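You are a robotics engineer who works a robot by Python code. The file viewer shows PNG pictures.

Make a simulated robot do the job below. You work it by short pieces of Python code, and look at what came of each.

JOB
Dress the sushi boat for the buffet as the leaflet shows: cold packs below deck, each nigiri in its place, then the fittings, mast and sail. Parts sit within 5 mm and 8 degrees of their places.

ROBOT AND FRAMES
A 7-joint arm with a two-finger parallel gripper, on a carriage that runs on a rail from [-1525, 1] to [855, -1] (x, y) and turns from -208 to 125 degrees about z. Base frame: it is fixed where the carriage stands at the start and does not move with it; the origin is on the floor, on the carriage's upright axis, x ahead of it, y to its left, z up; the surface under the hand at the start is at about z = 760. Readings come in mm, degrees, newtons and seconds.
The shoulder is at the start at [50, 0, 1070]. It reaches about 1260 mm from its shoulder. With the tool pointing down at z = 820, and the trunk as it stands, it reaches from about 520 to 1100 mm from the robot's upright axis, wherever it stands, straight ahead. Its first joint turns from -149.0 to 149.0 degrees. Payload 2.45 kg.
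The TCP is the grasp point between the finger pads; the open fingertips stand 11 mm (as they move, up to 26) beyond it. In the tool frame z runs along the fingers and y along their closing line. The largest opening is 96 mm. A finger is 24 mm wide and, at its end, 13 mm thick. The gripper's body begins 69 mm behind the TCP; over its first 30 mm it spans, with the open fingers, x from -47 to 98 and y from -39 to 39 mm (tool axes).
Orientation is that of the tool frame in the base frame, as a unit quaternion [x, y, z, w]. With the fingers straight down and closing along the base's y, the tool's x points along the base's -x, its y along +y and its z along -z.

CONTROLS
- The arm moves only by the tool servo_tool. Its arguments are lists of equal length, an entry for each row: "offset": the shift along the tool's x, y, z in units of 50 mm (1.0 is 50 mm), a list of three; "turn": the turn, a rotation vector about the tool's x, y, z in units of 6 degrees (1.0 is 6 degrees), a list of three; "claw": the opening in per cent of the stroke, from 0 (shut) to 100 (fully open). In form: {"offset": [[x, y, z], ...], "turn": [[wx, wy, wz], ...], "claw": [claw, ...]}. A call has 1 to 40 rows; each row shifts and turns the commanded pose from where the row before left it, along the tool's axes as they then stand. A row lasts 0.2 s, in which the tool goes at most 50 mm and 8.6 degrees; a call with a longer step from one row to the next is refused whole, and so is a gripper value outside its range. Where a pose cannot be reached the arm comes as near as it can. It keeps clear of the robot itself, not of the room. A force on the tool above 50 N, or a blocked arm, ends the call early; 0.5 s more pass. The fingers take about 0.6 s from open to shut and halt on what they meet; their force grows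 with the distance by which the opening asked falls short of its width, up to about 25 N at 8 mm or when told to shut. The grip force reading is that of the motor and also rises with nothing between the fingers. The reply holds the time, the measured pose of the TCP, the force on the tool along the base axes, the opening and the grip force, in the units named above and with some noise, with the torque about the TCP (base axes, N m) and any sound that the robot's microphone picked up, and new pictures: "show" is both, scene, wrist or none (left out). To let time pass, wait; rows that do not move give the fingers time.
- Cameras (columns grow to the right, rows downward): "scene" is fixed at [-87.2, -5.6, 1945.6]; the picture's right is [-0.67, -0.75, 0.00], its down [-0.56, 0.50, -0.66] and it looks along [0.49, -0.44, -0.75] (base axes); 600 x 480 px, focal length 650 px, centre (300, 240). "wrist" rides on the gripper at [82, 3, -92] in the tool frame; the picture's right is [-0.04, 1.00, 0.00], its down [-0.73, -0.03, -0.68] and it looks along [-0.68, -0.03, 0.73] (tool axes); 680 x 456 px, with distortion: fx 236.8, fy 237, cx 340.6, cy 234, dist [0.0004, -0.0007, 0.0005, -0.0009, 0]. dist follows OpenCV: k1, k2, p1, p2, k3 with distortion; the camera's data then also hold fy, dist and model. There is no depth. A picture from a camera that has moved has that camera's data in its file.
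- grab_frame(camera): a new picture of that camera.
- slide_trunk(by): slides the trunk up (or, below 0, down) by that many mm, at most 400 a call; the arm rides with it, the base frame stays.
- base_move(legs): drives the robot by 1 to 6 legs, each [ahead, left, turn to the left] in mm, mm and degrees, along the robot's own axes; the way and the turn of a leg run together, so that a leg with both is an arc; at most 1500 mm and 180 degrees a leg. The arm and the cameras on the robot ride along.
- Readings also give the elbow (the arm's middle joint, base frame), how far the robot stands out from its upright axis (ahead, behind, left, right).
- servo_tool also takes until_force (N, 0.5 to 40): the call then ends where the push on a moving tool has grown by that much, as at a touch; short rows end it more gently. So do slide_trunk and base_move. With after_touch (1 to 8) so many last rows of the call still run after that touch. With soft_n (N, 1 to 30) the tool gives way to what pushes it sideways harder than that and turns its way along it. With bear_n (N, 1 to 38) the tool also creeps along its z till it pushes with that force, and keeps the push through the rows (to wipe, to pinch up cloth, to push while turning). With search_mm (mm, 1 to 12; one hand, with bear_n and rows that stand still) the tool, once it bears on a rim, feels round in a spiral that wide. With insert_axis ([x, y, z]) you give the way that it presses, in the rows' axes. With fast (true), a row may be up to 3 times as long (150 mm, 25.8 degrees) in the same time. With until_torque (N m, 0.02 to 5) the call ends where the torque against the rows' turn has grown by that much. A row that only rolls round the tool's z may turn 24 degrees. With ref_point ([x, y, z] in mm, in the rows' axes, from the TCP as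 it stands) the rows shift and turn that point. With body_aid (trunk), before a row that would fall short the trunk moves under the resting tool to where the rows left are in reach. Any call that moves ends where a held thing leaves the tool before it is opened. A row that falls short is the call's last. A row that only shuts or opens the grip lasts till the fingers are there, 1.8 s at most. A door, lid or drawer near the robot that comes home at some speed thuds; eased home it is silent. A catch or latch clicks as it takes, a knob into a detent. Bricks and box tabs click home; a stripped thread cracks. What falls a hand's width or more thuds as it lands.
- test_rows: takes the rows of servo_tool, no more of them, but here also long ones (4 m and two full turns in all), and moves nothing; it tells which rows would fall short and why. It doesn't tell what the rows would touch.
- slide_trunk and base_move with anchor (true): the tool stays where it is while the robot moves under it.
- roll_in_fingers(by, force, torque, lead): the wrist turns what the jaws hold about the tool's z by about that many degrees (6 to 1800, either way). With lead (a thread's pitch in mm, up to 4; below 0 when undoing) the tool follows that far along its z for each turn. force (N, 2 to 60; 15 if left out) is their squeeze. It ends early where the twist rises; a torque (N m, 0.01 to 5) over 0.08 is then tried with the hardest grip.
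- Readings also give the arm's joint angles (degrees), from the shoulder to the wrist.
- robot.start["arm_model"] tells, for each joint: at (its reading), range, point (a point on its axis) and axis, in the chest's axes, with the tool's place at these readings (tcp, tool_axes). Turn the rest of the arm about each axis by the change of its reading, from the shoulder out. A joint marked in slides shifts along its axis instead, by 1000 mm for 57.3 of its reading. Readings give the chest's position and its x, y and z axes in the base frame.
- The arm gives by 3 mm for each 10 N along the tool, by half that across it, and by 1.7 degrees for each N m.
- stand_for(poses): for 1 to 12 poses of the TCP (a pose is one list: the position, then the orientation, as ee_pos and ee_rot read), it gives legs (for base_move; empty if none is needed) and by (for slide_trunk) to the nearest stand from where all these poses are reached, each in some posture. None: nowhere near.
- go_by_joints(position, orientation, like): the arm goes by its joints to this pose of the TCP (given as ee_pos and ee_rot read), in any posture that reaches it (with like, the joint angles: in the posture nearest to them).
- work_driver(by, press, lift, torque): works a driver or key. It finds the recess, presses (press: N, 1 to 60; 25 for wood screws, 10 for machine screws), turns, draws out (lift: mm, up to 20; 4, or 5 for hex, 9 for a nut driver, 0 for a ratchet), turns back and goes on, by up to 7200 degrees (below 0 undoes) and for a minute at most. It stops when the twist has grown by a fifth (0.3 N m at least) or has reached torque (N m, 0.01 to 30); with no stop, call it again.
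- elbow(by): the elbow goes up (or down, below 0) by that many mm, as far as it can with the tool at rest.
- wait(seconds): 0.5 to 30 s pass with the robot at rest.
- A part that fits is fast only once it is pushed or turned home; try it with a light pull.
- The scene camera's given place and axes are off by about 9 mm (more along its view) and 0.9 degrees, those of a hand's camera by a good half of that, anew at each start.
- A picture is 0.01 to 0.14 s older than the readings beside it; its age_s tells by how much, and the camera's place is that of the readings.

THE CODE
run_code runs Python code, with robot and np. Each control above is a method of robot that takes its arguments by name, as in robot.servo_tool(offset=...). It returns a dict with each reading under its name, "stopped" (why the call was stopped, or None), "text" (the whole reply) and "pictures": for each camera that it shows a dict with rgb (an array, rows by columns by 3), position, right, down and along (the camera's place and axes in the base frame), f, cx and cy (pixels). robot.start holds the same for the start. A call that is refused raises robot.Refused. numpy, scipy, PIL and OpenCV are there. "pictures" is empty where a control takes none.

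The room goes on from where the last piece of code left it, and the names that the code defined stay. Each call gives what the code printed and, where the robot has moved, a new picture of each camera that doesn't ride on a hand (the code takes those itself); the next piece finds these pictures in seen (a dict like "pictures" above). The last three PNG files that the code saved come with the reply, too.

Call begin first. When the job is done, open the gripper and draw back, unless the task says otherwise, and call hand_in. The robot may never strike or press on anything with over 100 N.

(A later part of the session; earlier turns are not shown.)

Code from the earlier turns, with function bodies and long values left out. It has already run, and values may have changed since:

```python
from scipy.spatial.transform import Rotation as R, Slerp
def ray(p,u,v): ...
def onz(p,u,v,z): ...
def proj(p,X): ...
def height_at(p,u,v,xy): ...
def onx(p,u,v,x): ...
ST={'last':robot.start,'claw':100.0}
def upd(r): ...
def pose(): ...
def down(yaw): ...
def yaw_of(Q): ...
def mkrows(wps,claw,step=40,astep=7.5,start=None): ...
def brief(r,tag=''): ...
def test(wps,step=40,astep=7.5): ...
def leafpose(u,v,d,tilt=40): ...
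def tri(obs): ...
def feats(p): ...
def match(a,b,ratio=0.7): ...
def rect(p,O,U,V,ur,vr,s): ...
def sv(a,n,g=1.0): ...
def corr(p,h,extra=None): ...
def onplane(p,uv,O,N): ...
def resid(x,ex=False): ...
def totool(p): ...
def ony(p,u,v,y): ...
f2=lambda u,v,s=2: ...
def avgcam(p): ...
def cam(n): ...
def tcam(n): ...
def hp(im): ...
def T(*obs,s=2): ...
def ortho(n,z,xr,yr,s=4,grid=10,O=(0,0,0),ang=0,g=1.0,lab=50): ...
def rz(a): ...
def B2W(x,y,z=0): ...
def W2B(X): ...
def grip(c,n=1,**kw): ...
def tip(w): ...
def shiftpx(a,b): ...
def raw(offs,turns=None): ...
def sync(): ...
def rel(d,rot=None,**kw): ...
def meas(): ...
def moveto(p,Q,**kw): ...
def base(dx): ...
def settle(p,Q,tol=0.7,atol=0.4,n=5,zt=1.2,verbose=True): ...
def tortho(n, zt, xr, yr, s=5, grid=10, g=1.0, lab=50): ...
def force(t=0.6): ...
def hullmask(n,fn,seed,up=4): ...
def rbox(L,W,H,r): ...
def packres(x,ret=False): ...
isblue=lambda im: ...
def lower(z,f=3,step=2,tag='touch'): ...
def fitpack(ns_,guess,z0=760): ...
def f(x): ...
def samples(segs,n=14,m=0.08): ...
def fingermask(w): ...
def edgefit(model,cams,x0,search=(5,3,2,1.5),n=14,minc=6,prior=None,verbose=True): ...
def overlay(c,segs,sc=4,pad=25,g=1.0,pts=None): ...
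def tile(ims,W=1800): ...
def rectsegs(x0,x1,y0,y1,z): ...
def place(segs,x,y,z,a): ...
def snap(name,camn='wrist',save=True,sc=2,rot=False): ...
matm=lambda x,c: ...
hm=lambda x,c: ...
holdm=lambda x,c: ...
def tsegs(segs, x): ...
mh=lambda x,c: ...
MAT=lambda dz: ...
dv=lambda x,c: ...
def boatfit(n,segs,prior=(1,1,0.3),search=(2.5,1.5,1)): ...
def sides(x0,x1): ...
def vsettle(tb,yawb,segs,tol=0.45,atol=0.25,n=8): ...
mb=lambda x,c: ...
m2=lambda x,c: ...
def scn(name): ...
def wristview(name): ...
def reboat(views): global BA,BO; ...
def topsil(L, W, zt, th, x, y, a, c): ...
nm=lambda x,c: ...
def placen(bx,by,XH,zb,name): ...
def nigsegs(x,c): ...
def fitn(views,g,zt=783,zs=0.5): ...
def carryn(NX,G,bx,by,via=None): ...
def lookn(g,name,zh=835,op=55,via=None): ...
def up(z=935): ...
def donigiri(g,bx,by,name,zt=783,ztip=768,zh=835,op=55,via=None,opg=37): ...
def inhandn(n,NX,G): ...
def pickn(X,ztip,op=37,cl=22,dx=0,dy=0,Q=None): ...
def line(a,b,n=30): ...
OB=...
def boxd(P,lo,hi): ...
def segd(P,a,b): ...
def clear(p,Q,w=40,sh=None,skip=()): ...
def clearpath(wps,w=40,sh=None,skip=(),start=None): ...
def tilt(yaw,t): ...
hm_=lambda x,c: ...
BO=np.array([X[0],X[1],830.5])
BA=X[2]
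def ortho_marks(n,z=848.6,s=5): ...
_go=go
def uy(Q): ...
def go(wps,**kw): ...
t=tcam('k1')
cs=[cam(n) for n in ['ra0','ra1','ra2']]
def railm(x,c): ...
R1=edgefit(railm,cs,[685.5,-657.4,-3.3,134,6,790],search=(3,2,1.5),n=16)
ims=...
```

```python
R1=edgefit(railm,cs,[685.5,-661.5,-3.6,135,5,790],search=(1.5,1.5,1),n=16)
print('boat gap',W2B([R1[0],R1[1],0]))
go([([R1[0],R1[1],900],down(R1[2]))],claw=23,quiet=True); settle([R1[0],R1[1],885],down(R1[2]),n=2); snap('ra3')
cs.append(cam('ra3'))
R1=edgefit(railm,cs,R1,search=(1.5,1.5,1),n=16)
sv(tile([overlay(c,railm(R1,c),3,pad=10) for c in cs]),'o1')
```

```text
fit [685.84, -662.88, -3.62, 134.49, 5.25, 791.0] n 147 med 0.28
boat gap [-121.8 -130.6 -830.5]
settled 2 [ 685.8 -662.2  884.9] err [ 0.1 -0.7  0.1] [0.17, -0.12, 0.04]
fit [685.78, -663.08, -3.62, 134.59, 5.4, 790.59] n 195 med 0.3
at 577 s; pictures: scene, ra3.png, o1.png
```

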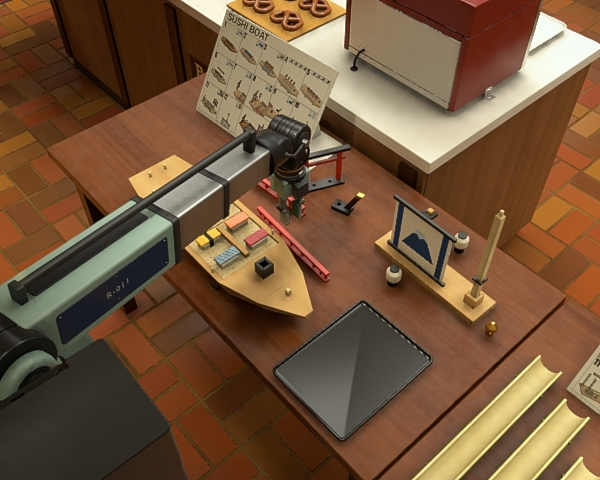

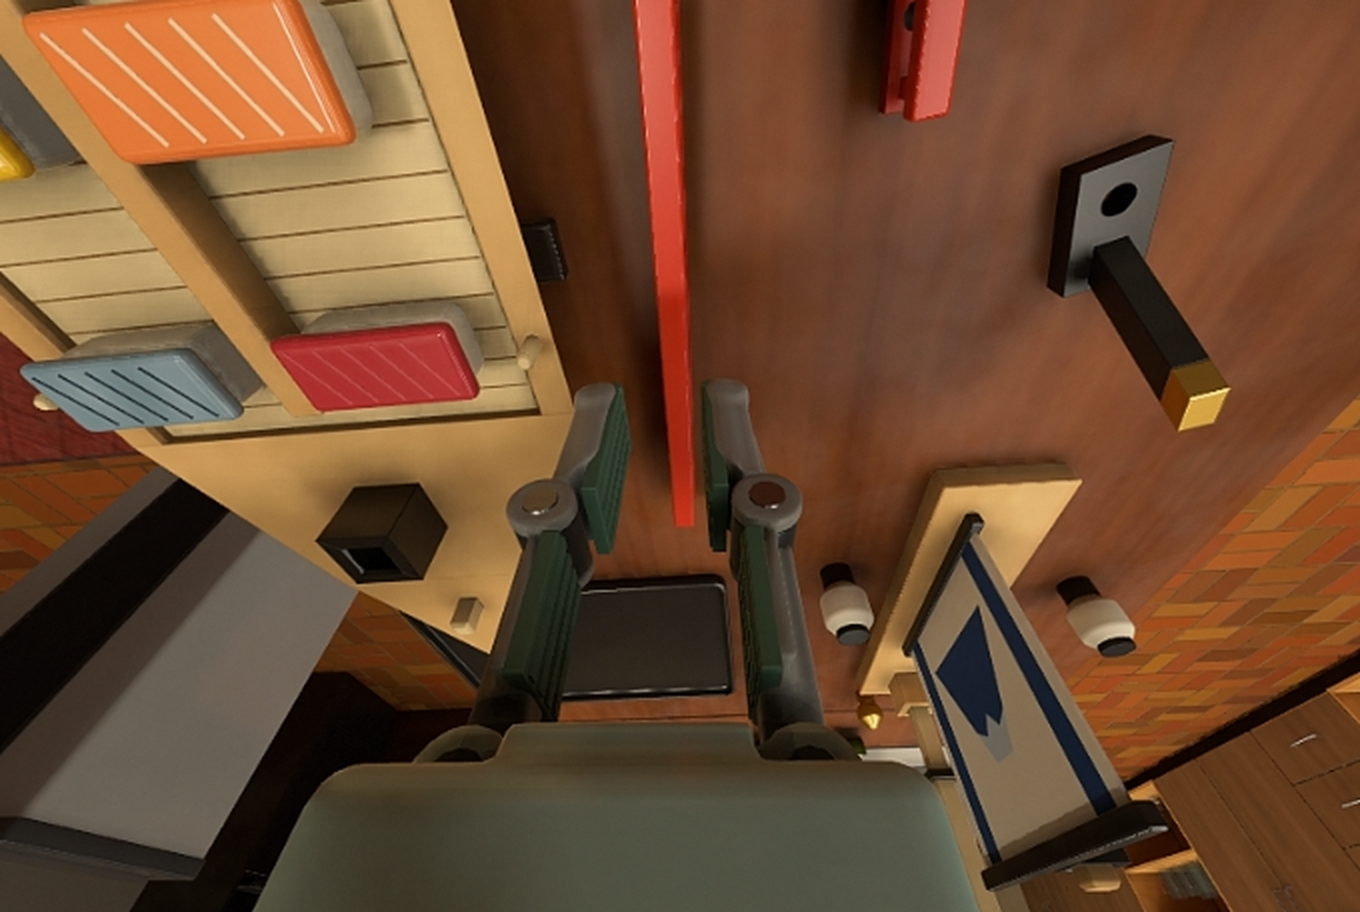

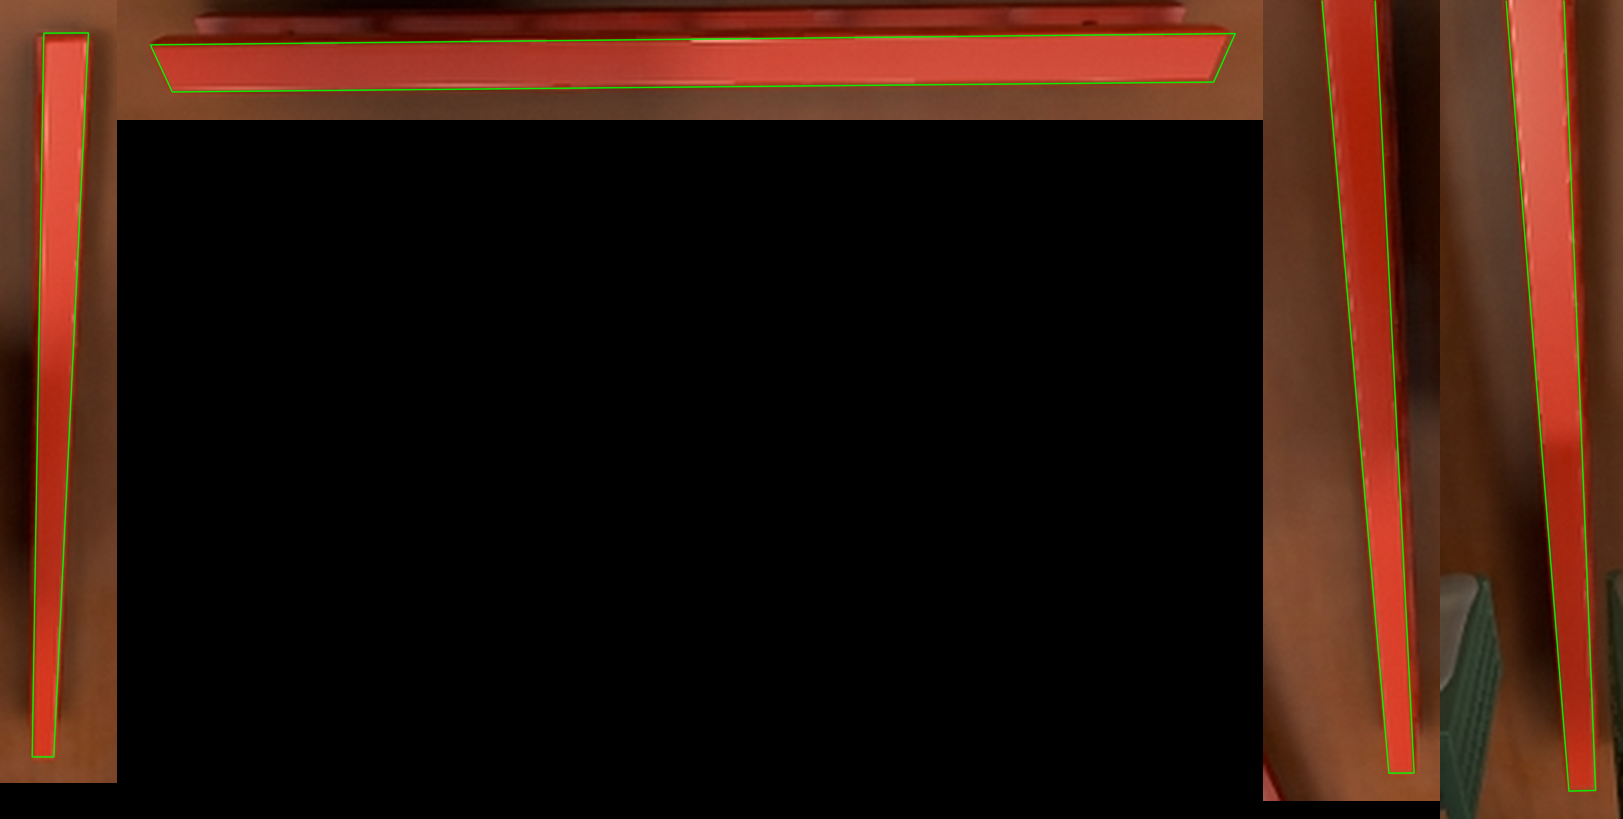

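```python
def pickrail(Rr,op=23):
    Q=down(Rr[2]); P=Rr[:2]
    go([([*P,860],Q)],claw=op,step=10,quiet=True); settle([*P,860],Q,n=2,tol=1)
    r=go([([*P,823],Q)],step=5,until_force=2.5,quiet=True)
    if r['stopped']: return None
    settle([*P,823],Q,n=3,tol=0.7)
    r=go([([*P,802],Q)],step=4,until_force=2.5,quiet=True)
    if r['stopped']: return None
    settle([*P,802],Q,n=3,tol=0.8,zt=1.5); snap('_pre',save=False)
    r=grip(8); r=grip(0); brief(r,'grip'); G=meas(); snap('_post',save=False)
    rel([0,0,15],step=5,quiet=True); return G
def railhand(n,Rr,G):
    d0=G[1].inv().apply(np.r_[Rr[:2],790.5]-G[0])*[1,-1,-1]
    sg=[[[-134.6,-4,0],[-134.6,4,0]]]+[[[a,t*5.3,0],[b,t*5.3,0]] for t in(-1,1) for a,b in((-132,-60),(15,90))]
    c=tcam(n); c['w']=200
    X=edgefit(lambda x,c:tsegs(sg,x),[c],[d0[0],0,0,d0[2],0,0],search=(2,1.5,1),n=14,prior=[0.5,2,2,0.5,0.1,1]); print('   expected',d0)
    return X,overlay(c,tsegs(rectsegs(-134.6,88,-5.3,5.3,0),X),3,pad=25)
G=pickrail(R1)
if G is not None:
    snap('rh0',save=False); X0,im0=railhand('_post',R1,G)
    go([([R1[0],R1[1]-8,830],None),([R1[0],R1[1]-8,925],None)],step=12,quiet=True); snap('rh1',save=False); XR,im=railhand('rh1',R1,G)
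    sv(tile([im0,im]),'o1')
```

```text
settled 1 [ 685.5 -662.7  859.2] err [ 0.3 -0.4  0.8] [0.17, -0.12, 0.01]
settled 2 [ 686.  -663.7  823.2] err [-0.2  0.6 -0.2] [0.13, -0.14, 0.08]
settled 1 [ 685.4 -663.2  802.5] err [ 0.4  0.1 -0.5] [0.15, -0.07, 0.06]
grip t 585.3 pos [ 684.8 -663.6  802.3] yaw -3.7 z [  -0.2   -0.2 -100. ] F [0.7, -0.2, -0.4] w 11.9 gf 25.2 J [75.4, 75.1, 7.0, 7.0, -0.1, -74.9, 107.4] stop None []
fit [0.47, 0.2, 0.11, -11.9, -0.0, 0.37] n 66 med 0.17
   expected [  0.5   0.4 -11.8]
fit [0.47, 0.49, -0.12, -11.98, -0.0, 0.39] n 66 med 0.15
   expected [  0.5   0.4 -11.8]
at 589 s; pictures: scene, o1.png
```

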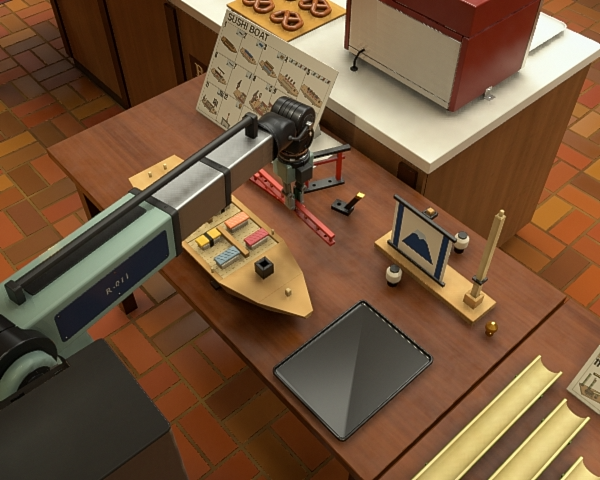

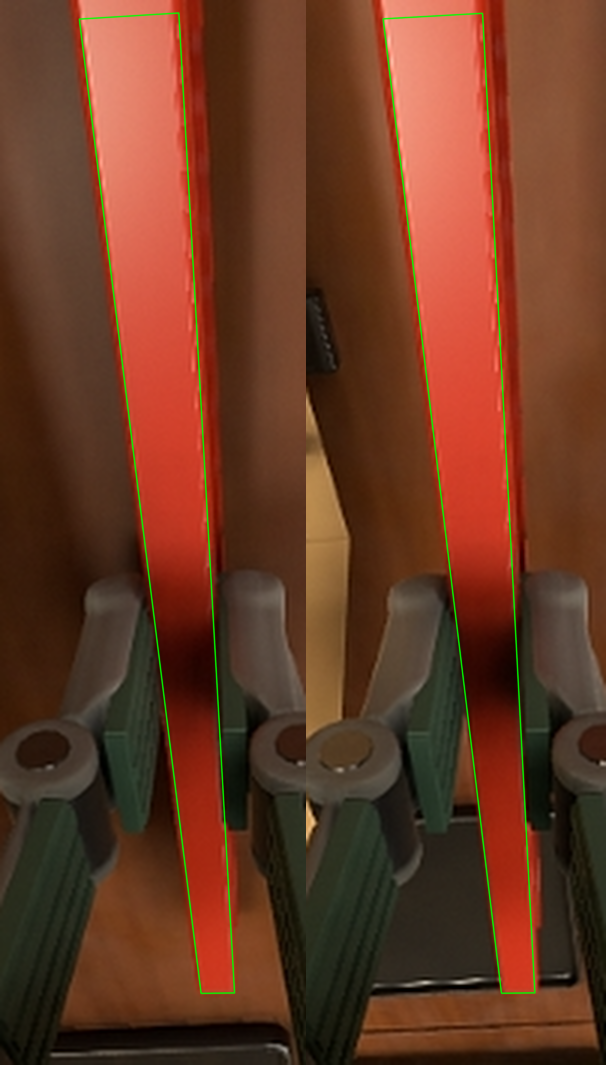

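```python
BO=np.array([809.0,-533.7,830.5]); BA=-0.6
zb=G[0][2]-760; Q=down(BA); tb=np.array([0-0.5,-85-0.3,0])
go([(B2W(tb[0],tb[1],95),Q)],step=20,quiet=True)
go([(B2W(tb[0],tb[1],zb+30),Q)],step=8,quiet=True,until_force=3); settle(B2W(tb[0],tb[1],zb+30),Q,n=2,tol=1)
go([(B2W(tb[0],tb[1],zb+18),Q)],step=4,quiet=True,until_force=2.5); settle(B2W(tb[0],tb[1],zb+17),Q,n=8,tol=0.5,atol=0.25,zt=1)
snap('rh2')
r=lower(830.5+zb-3,f=2.5,step=1); print('seat at',830.5+zb, r['moment']); snap('rh3')
```

```text
settled 1 [ 807.9 -618.9  901.7] err [-0.3 -0.1  1.1] [-0.15, -0.13, 0.05]
settled 8 [ 808.7 -617.7  889.8] err [-1.1 -1.3  0. ] [0.27, 0.16, -0.05]
touch t 602.2 pos [ 808.2 -618.3  871.6] yaw -0.7 z [  -0.    -0.6 -100. ] F [1.0, -0.2, 0.1] w 11.9 gf 24.7 J [64.5, 80.7, 6.5, 6.5, -0.1, -80.4, 115.3] stop stopped in row 21: the force on the tool changed by as much as was asked; the commanded pose now lies on the row's line, as far along as the tool got []
  lower -> [ 807.9 -619.3  872.2] F [-0.1 -0.1  0.5] stopped
seat at 872.8419315510461 [-0.01, 0.12, 0.0]
at 603 s; pictures: scene, rh2.png, rh3.png
```

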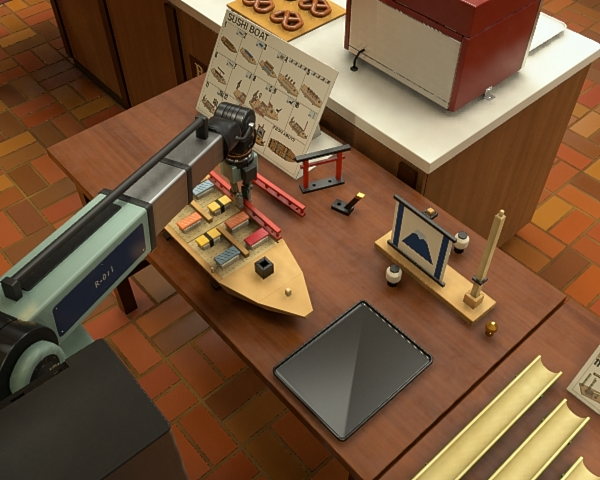

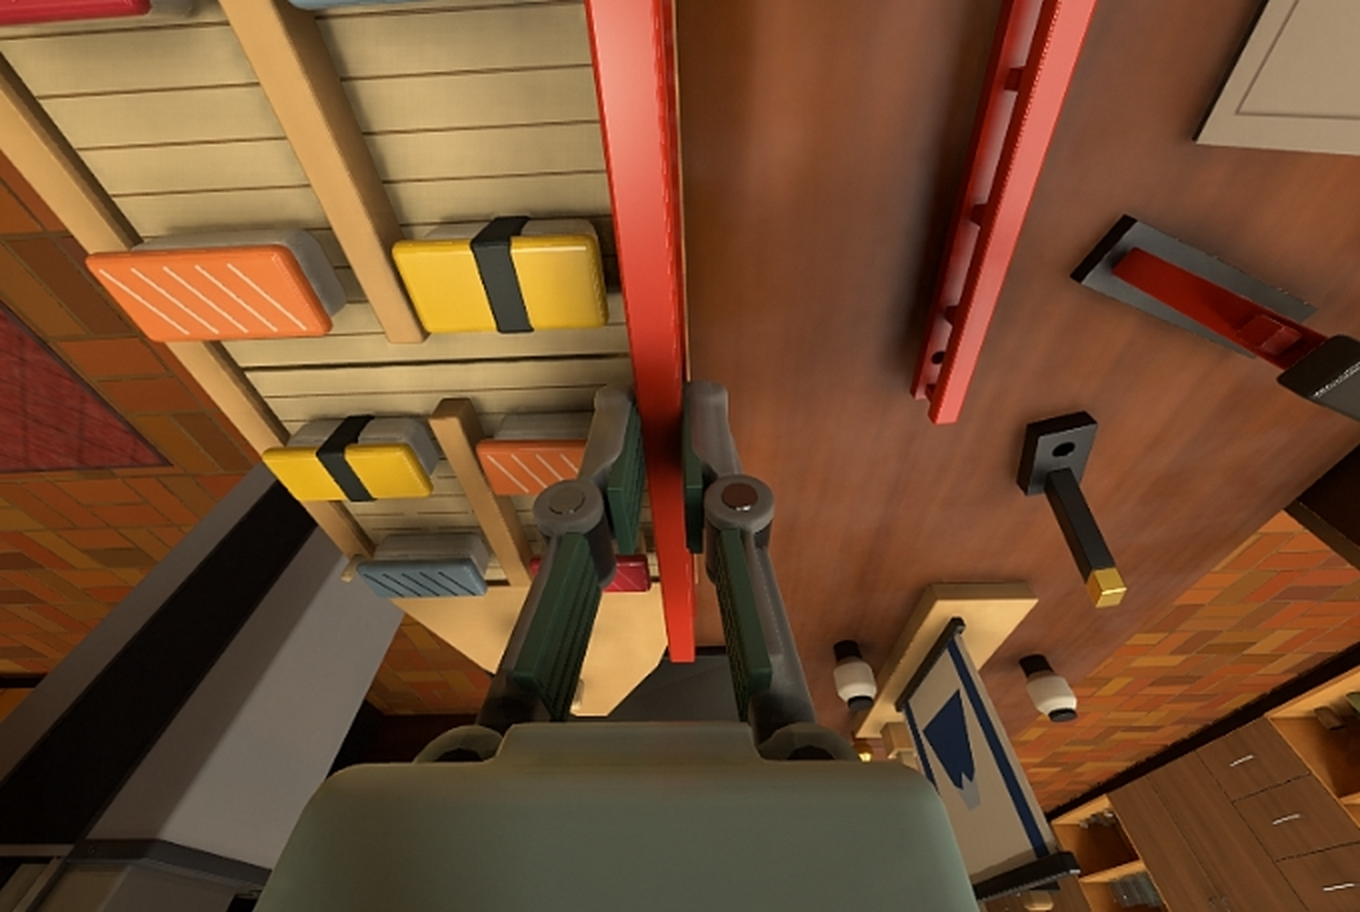

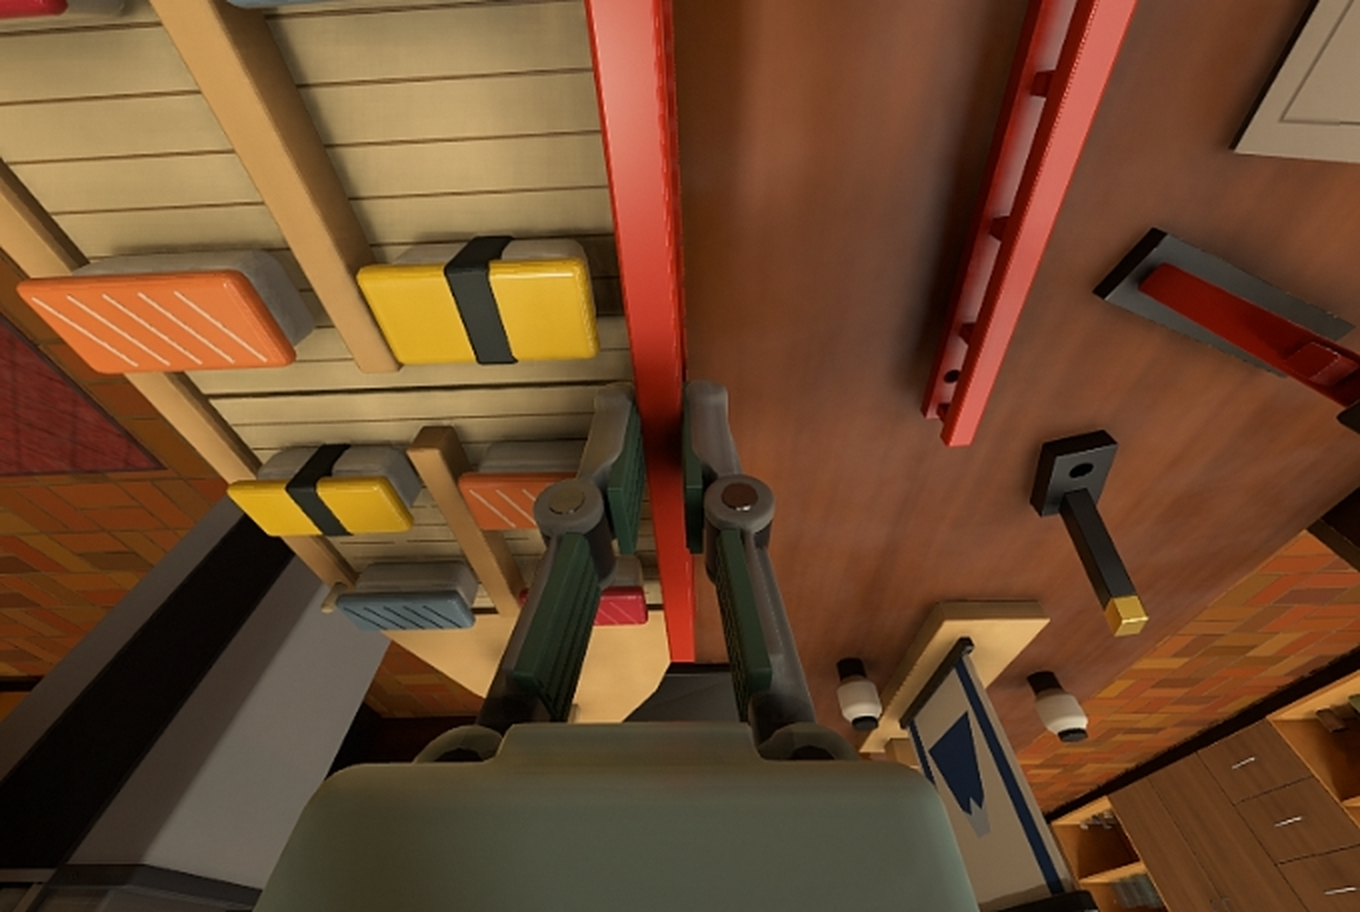

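```python
r=lower(866,f=6,step=0.7)
grip(24,2); rel([0,0,45],step=6,until_force=3,quiet=True); up(950); grip(70)
go([(B2W(0,-110,115),down(BA+90))],quiet=True); snap('rv0')
def railfit(views,g,z=790.5):
    m=lambda x,c:place(rectsegs(-134.6,134.6,-5.4,5.4,0),x[0],x[1],z,x[2]); cs=[cam(n) for n in views]
    X=edgefit(m,cs,g,search=(2,1.5,1),n=16); return X,[overlay(c,m(X,c),3,pad=10) for c in cs]
go([([875,-760,900],down(93))],quiet=True); snap('rb_0',save=False)
go([([935,-742,930],down(3.5))],quiet=True); snap('rb_1',save=False)
R2,ims=railfit(['rb_0','rb_1'],[876,-741.5,3.8]); sv(tile(ims),'o1')
```

```text
touch t 604.4 pos [ 808.1 -618.2  871.6] yaw -0.7 z [   0.2   -0.6 -100. ] F [-0.7, -0.3, 1.2] w 11.9 gf 25.0 J [64.5, 80.7, 6.5, 6.5, -0.1, -80.4, 115.3] stop stopped in row 6: the force on the tool changed by as much as was asked; the commanded pose now lies on the row's line, as far along as the tool got []
  lower -> [ 807.8 -618.3  872.7] F [ 0.2 -0.2  0.3] stopped
fit [876.31, -742.49, 4.37] n 99 med 0.45
at 617 s; pictures: scene, rv0.png, o1.png
```

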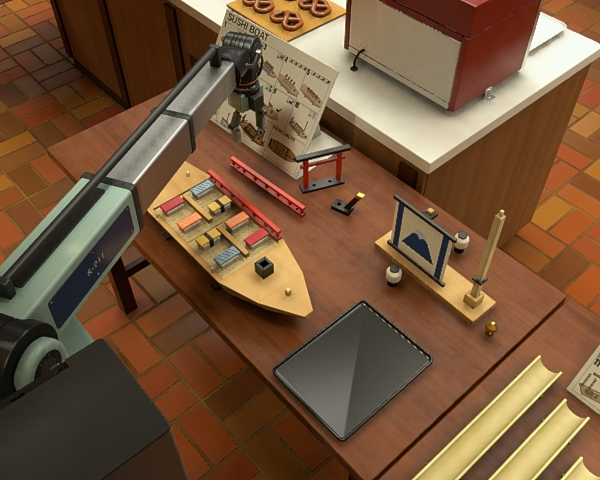

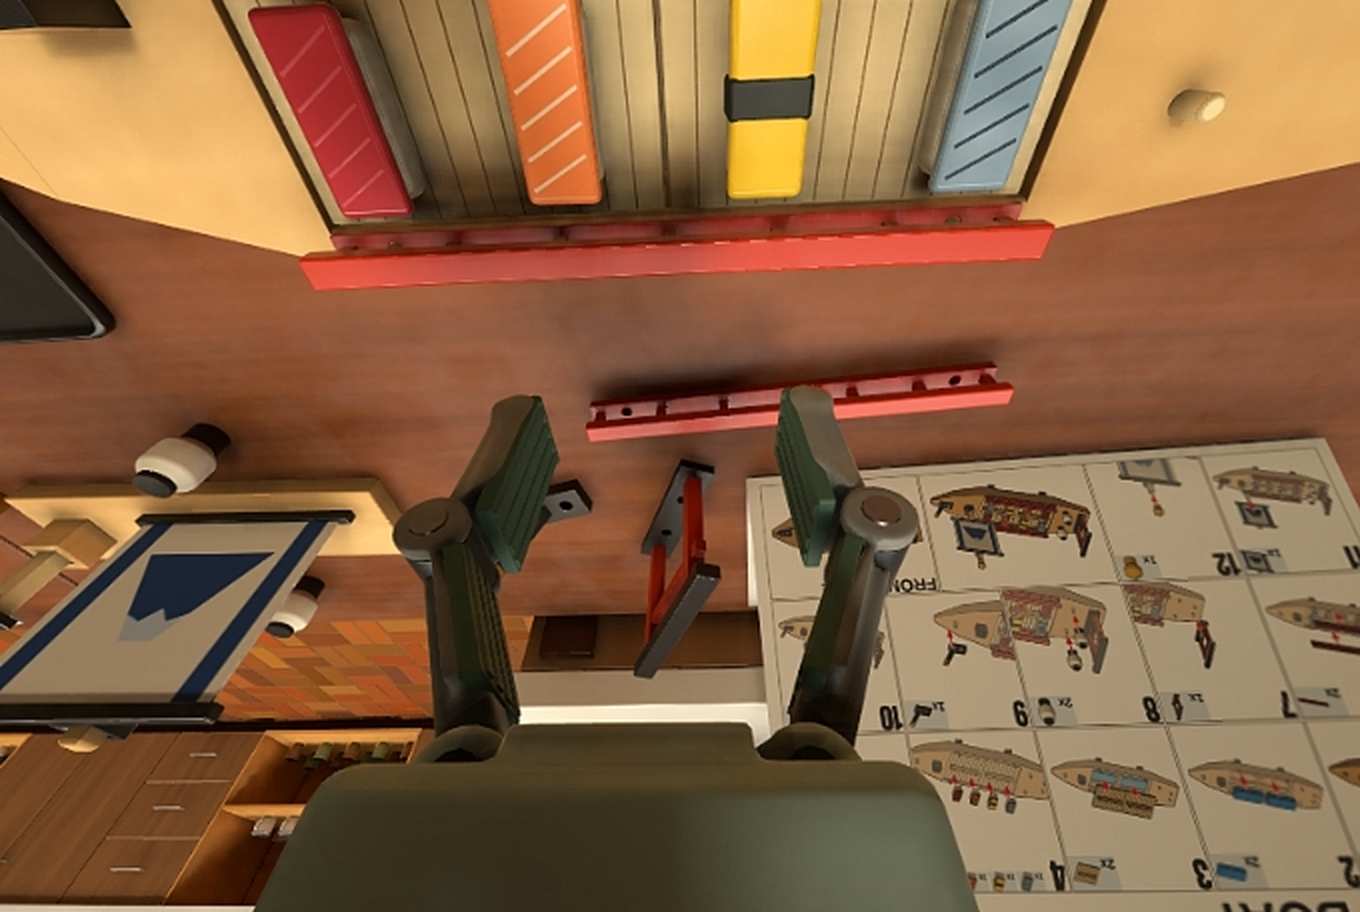

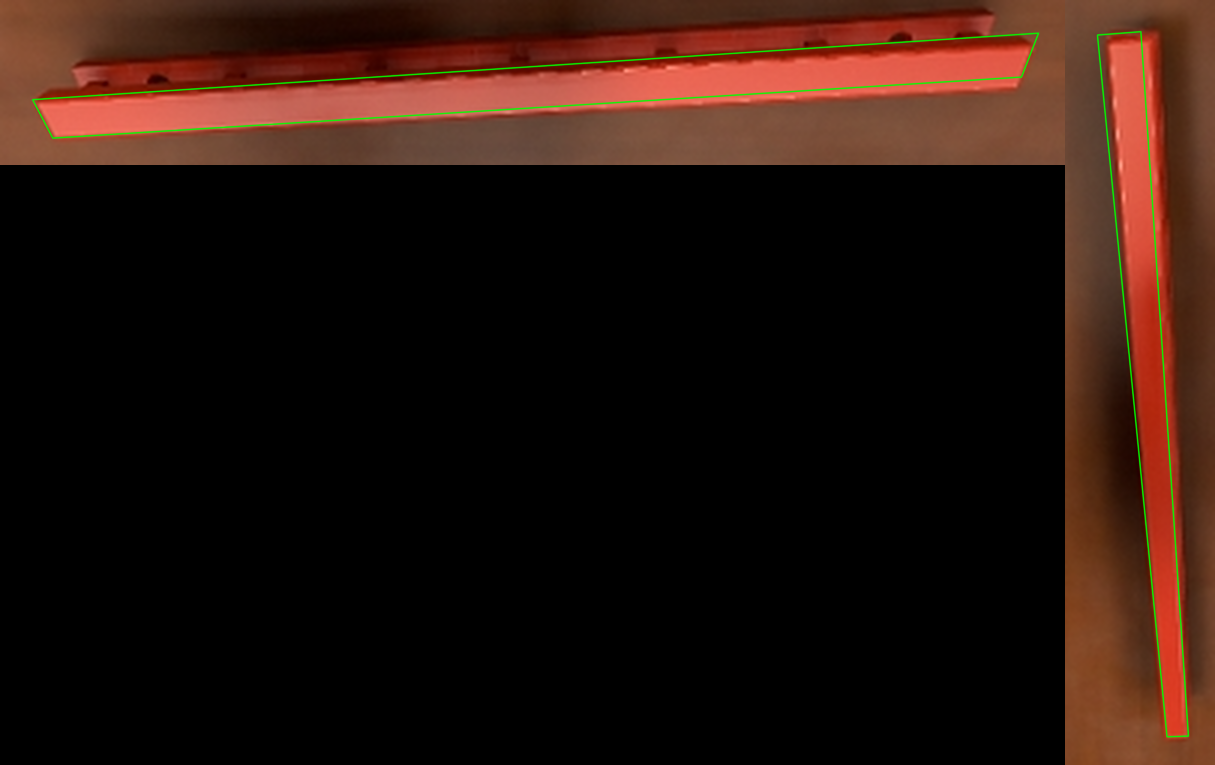

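```python
R2,ims=railfit(['rb_0','rb_1'],[875.6,-744.3,3.6])
go([([R2[0],R2[1],890],down(R2[2]))],claw=23,quiet=True,step=20); snap('rb_2',save=False)
R2,ims=railfit(['rb_0','rb_1','rb_2','rv0'],R2); sv(tile(ims),'o1')
print(clearpath([([R2[0],R2[1],802],None)],22))
```

```text
fit [876.29, -743.77, 3.84] n 120 med 0.4
fit [876.45, -743.78, 3.82] n 216 med 0.41
{'gate': ('body', 11)}
at 619 s; pictures: scene, o1.png
```

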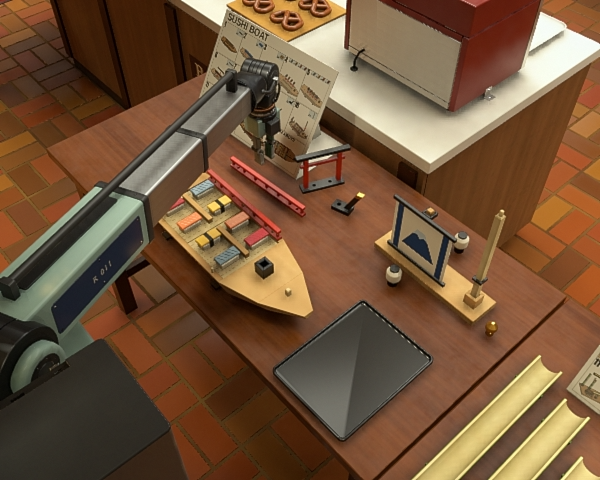

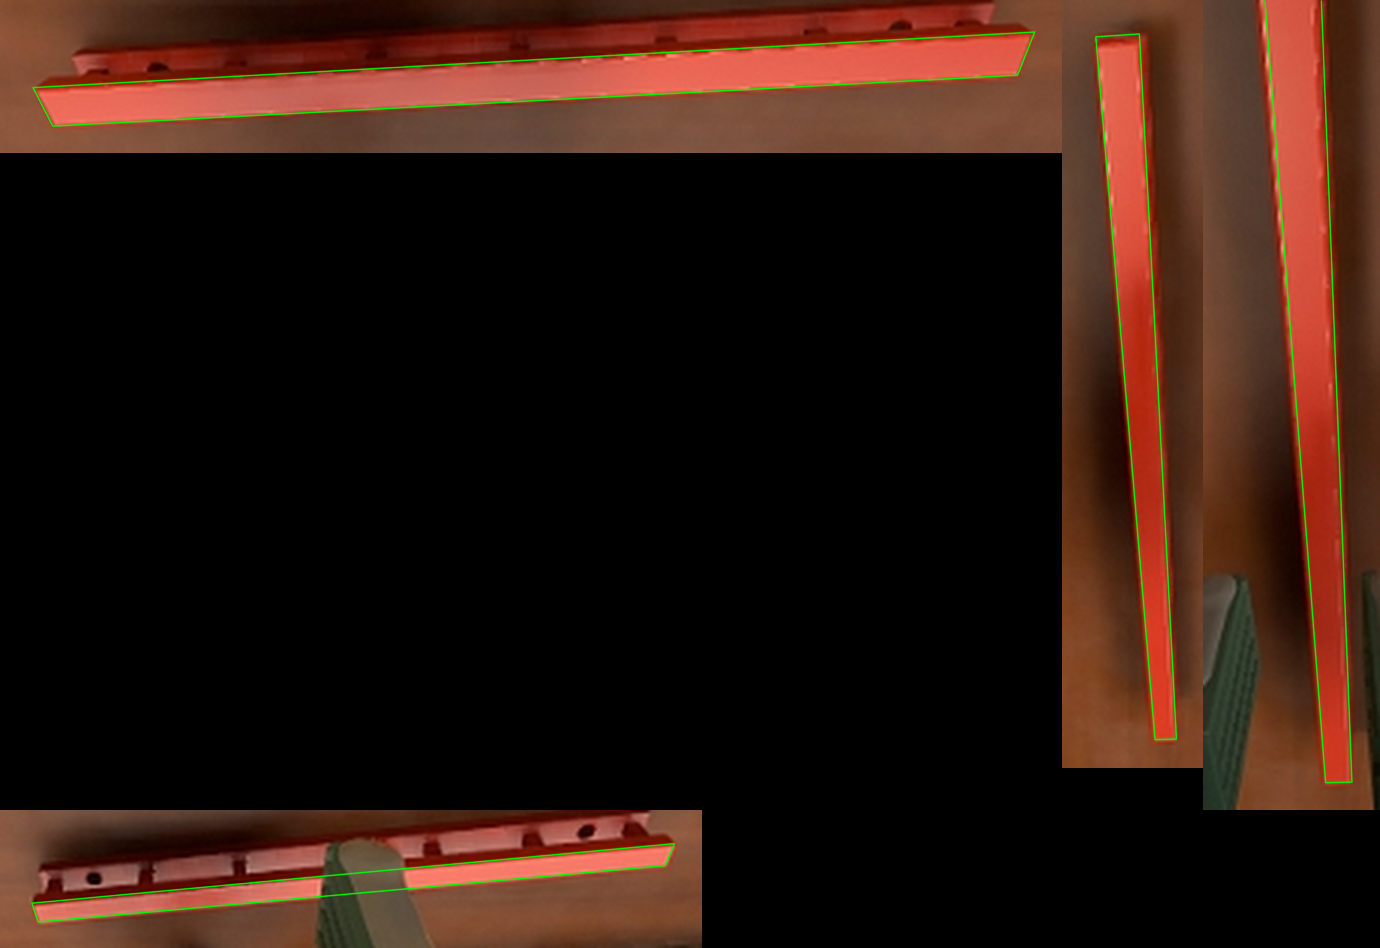

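```python
def settle(p,Q,tol=0.7,atol=0.4,n=5,zt=1.2,verbose=True):
    for i in range(n+1):
        pm,Qm=meas(); e=np.array(p,float)-pm; a=(Q*Qm.inv()).as_rotvec()
        if (np.linalg.norm(e[:2])<tol and abs(e[2])<zt and np.degrees(np.linalg.norm(a))<atol) or i==n: break
        rel(e*(0.85 if i==0 or np.linalg.norm(e)>2.5 else 0.55),R.from_rotvec(a*0.5),quiet=True,step=10)
    if verbose: print('settled',i,pm,'err',e,np.round(np.degrees(a),2).tolist())
    return pm,Qm
G=pickrail(R2)
if G is not None:
    go([([R2[0],R2[1]+10,840],None),([R2[0],R2[1]+10,945],None)],step=12,quiet=True)
    zb=G[0][2]-760; Q=down(BA)
    go([(B2W(0,85,115),Q)],step=20,quiet=True); snap('rh4',save=False); XR,im=railhand('rh4',R2,G); sv(im,'o1')
    tb=np.array([-XR[0],85-0.6*XR[1]]); Q=down(BA-0.5*XR[2])
    if abs(XR[0])<3 and abs(XR[1])<1.5 and abs(XR[5])<1.2:
        go([(B2W(tb[0],tb[1],zb+30),Q)],step=8,quiet=True,until_force=3); settle(B2W(tb[0],tb[1],zb+30),Q,n=2,tol=1)
        go([(B2W(tb[0],tb[1],zb+18),Q)],step=4,quiet=True,until_force=2.5); settle(B2W(tb[0],tb[1],zb+17),Q,n=8,tol=0.6,atol=0.35,zt=1.2)
        r=lower(830.5+zb-3,f=2.5,step=1); print('seat at',830.5+zb, r['moment']); snap('rh5')
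```

```text
settled 0 [ 876.5 -743.6  859.5] err [-0.1 -0.2  0.5] [0.13, -0.31, 0.03]
settled 3 [ 877.3 -746.5  823.7] err [-0.8  2.7 -0.7] [0.51, 0.11, -0.0]
settled 1 [ 876.2 -744.2  801.3] err [0.3 0.4 0.7] [0.24, 0.13, -0.02]
grip t 627.1 pos [ 876.1 -743.7  800.9] yaw 3.8 z [   0.2    0.6 -100. ] F [0.8, 0.5, 0.5] w 12.3 gf 22.6 J [63.9, 77.5, 10.9, 10.9, 0.2, -77.8, 111.4] stop None []
fit [1.52, -0.49, -0.19, -8.0, 0.0, -0.73] n 65 med 0.33
   expected [  1.5  -0.7 -11.3]
settled 1 [ 807.8 -449.2  902.5] err [ 0.6  0.8 -0.2] [-0.04, 0.21, 0.01]
settled 6 [ 808.5 -448.9  890. ] err [-0.1  0.5 -0.7] [0.02, 0.29, -0.03]
touch t 643.7 pos [ 810.  -447.3  885.6] yaw -0.3 z [   0.6   -0.2 -100. ] F [0.4, -0.5, -0.3] w 12.3 gf 23.1 J [56.8, 79.4, 2.2, 2.2, 0.3, -79.2, 122.7] stop stopped in row 8: the force on the tool changed by as much as was asked; the commanded pose now lies on the row's line, as far along as the tool got []
  lower -> [ 809.1 -447.8  885.5] F [-0.1 -1.   0.3] stopped
seat at 872.2854609043764 [-0.02, 0.0, 0.08]
at 644 s; pictures: scene, o1.png, rh5.png
```

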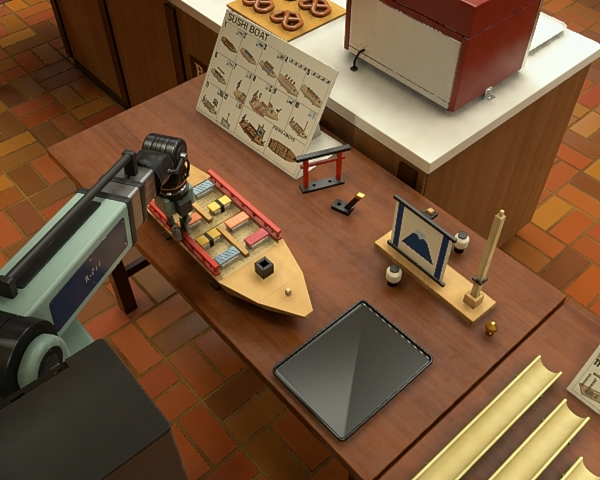

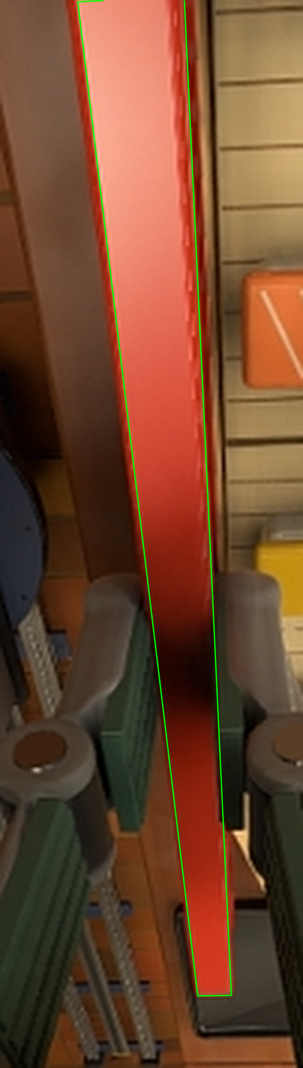

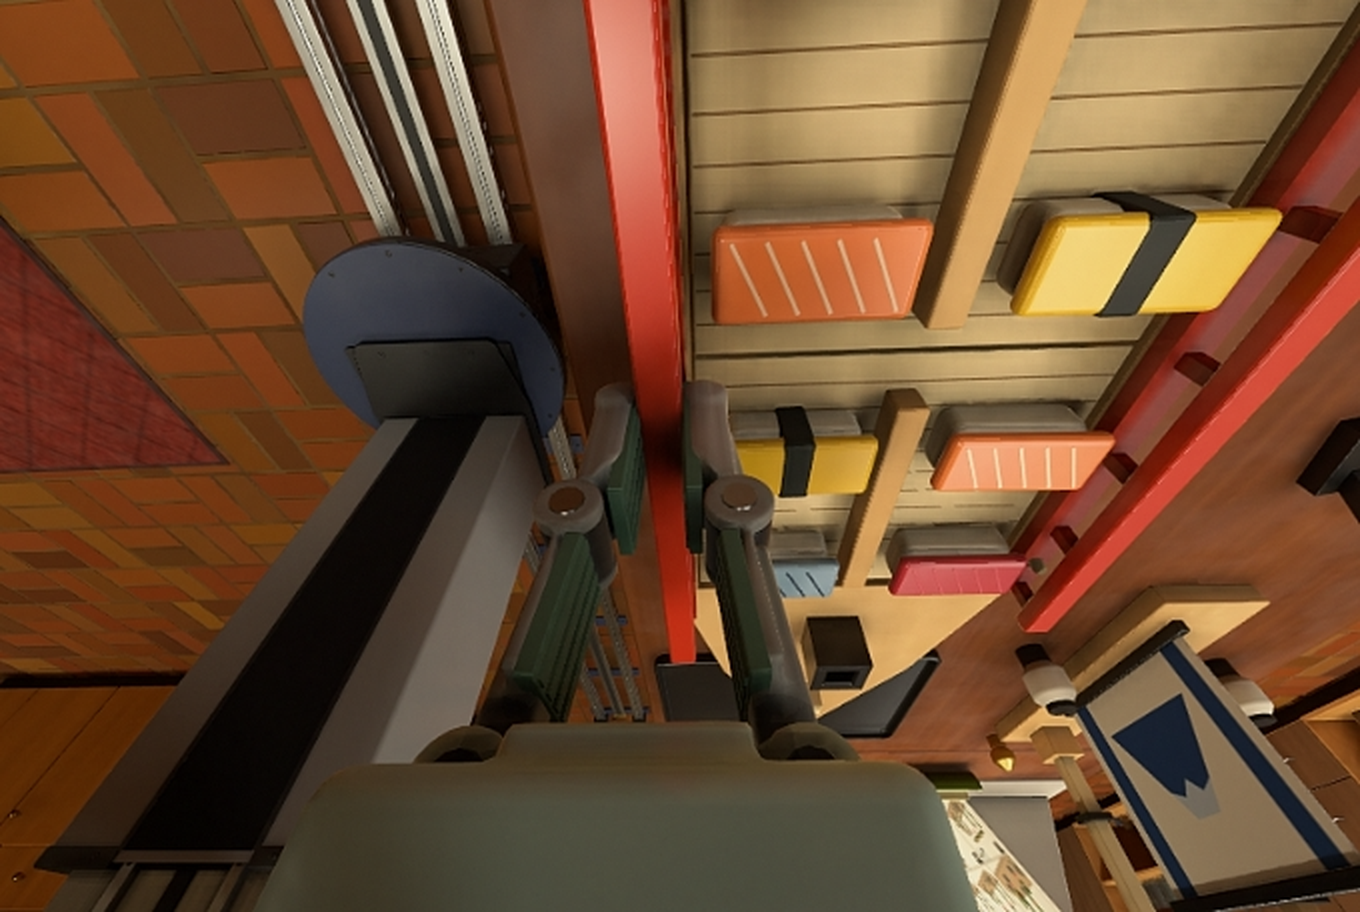

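```python
rel([0,0,2.5],quiet=True)
Q=down(BA); tb=np.array([-1.2,84.6])
settle(B2W(tb[0],tb[1],zb+16),Q,n=8,tol=0.6,atol=0.3,zt=1.2)
r=lower(830.5+zb-3,f=2.5,step=1); print('seat at',830.5+zb, r['moment'])
```

```text
settled 2 [ 809.2 -448.9  888.3] err [-0.5 -0.2  0. ] [-0.21, 0.12, -0.13]
touch t 649.6 pos [ 808.3 -449.4  875.1] yaw -0.6 z [   0.4    0.4 -100. ] F [0.4, 0.2, -0.5] w 12.3 gf 22.5 J [56.9, 78.4, 2.3, 2.3, 0.3, -78.5, 122.7] stop stopped in row 15: the force on the tool changed by as much as was asked; the commanded pose now lies on the row's line, as far along as the tool got []
  lower -> [ 808.4 -449.4  875.6] F [ 1.3  0.1 -0.8] stopped
seat at 872.2854609043764 [0.03, -0.06, -0.05]
at 650 s; pictures: scene
```

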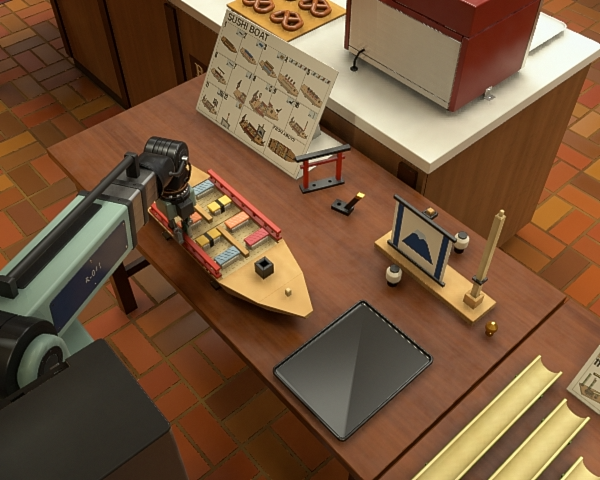

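```python
rel([0.9,0,0],quiet=True); print(force())
r=lower(866,f=5,step=0.7)
pm,_=meas()
if pm[2]<873.6:
    grip(24,2); rel([0,0,45],step=6,until_force=3,quiet=True); up(960); grip(100)
    go([(B2W(0,-60,135),down(BA+90))],quiet=True); snap('rv1',save=False)
    go([(B2W(0,60,135),down(BA+90))],quiet=True); snap('rv2',save=False)
    go([(B2W(65,0,135),down(BA))],quiet=True); snap('rv3')
    for s_ in(-1,1):
        w=B2W(0,85*s_); m=lambda x,c:place(rectsegs(-134.6,134.6,-5.4,5.4,0),x[0],x[1],x[3],x[2])
        X=edgefit(m,[cam(n) for n in ['rv0','rv1','rv2','rv3']],[w[0],w[1],BA,861],search=(2,1.5,1),n=16); print(W2B([X[0],X[1],X[3]]))
```

```text
[ 0.9  0.  -0.7]
touch t 654.0 pos [ 808.8 -449.4  872.3] yaw -0.7 z [  -0.    -0.4 -100. ] F [0.9, 0.8, 0.5] w 12.3 gf 22.6 J [56.7, 78.0, 2.3, 2.3, -0.1, -77.9, 123.0] stop stopped in row 12: the force on the tool changed by as much as was asked; the commanded pose now lies on the row's line, as far along as the tool got []
  lower -> [ 808.9 -449.5  872.2] F [ 0.1 -0.3  0.7] stopped
fit [807.57, -618.71, -0.45, 860.81] n 184 med 0.27
[ -0.5 -85.   30.3]
fit [809.79, -449.14, -0.62, 860.32] n 114 med 0.26
[-0.1 84.6 29.8]
at 666 s; pictures: scene, rv3.png
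```

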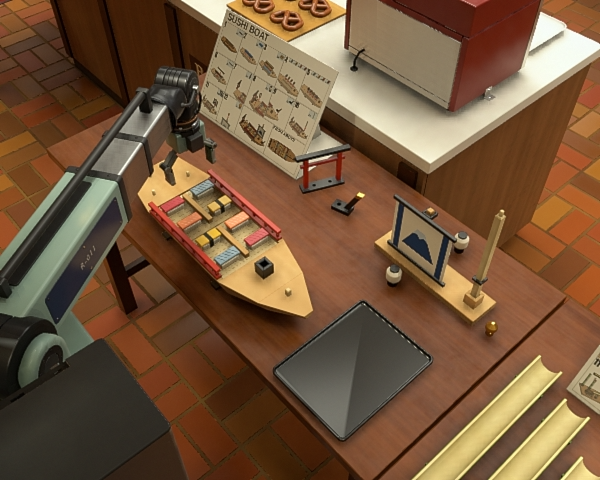

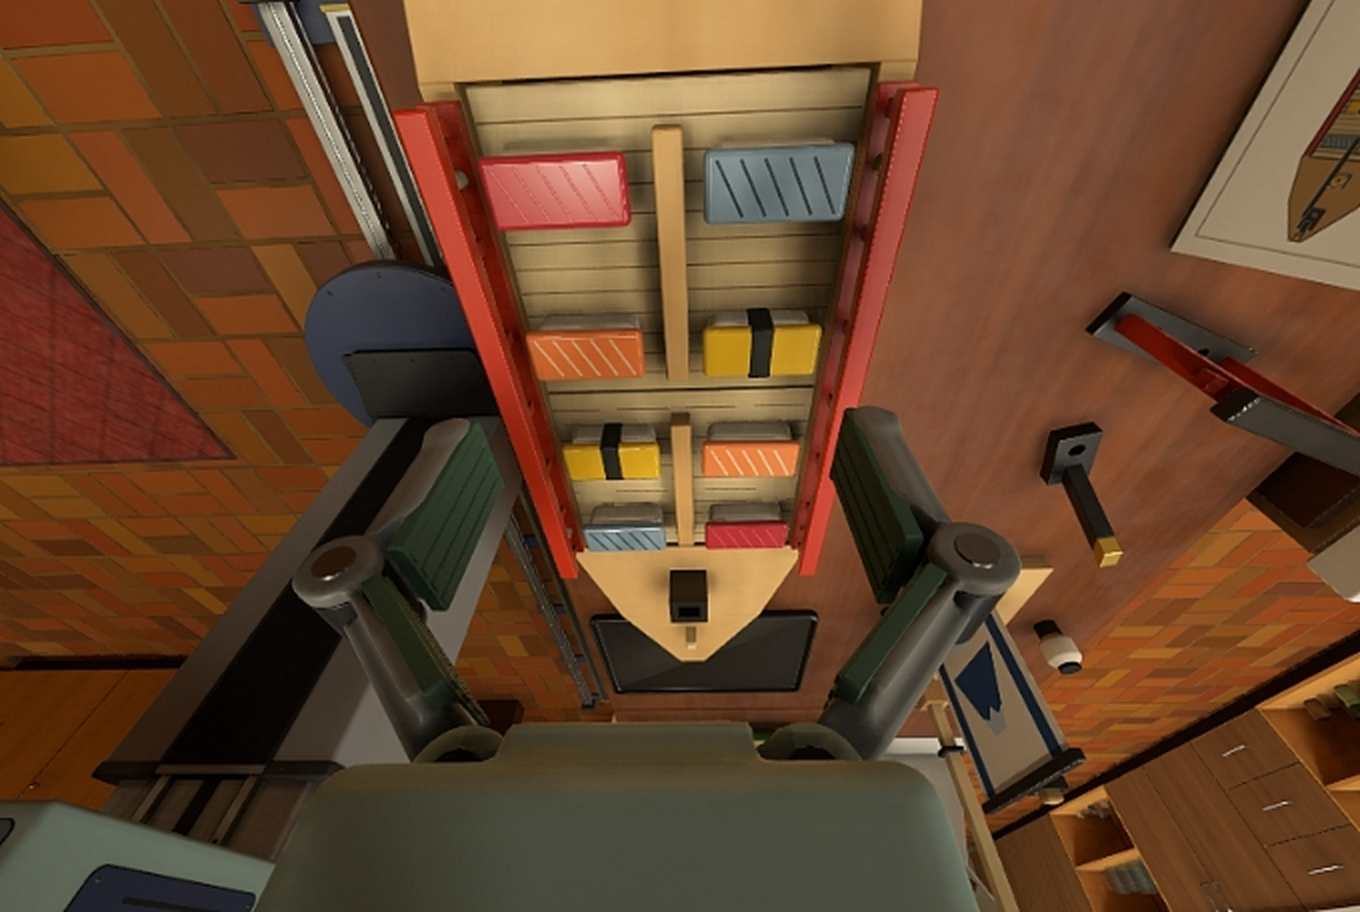

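```python
go([(B2W(215,-70,75),down(BA+90))],quiet=True); snap('st0',save=False)
go([(B2W(170,0,90),down(BA))],quiet=True); snap('st1',save=False)
go([(B2W(170,0,130),down(BA))],quiet=True)
OB['leaf']=(np.concatenate([line([x,-834+(x-855)*0.06,765],[x,-975+(x-855)*0.06,1026],20) for x in np.linspace(855,1275,20)]),4.)
wp=[([800,-750,980],down(68.5)),([797,-870,970],down(68.5))]; print(clearpath(wp,96))
go(wp,quiet=True); snap('ga0')
wp=[([745,-850,960],down(68.5)),([745,-850,950],down(158.5))]; print(clearpath(wp,96))
go(wp,quiet=True); snap('ga1')
sv(tile([ortho(n,z,(165,275),(-70,70),s=6,O=BO,ang=BA) for n,z in [('st0',830.5),('st1',830.5)]]),'o1')
```

```text
{'leaf': ('fing', 27)}
{'gate': ('fing', 69), 'leaf': ('fing', 27)}
at 680 s; pictures: scene, ga0.png, ga1.png, o1.png
```

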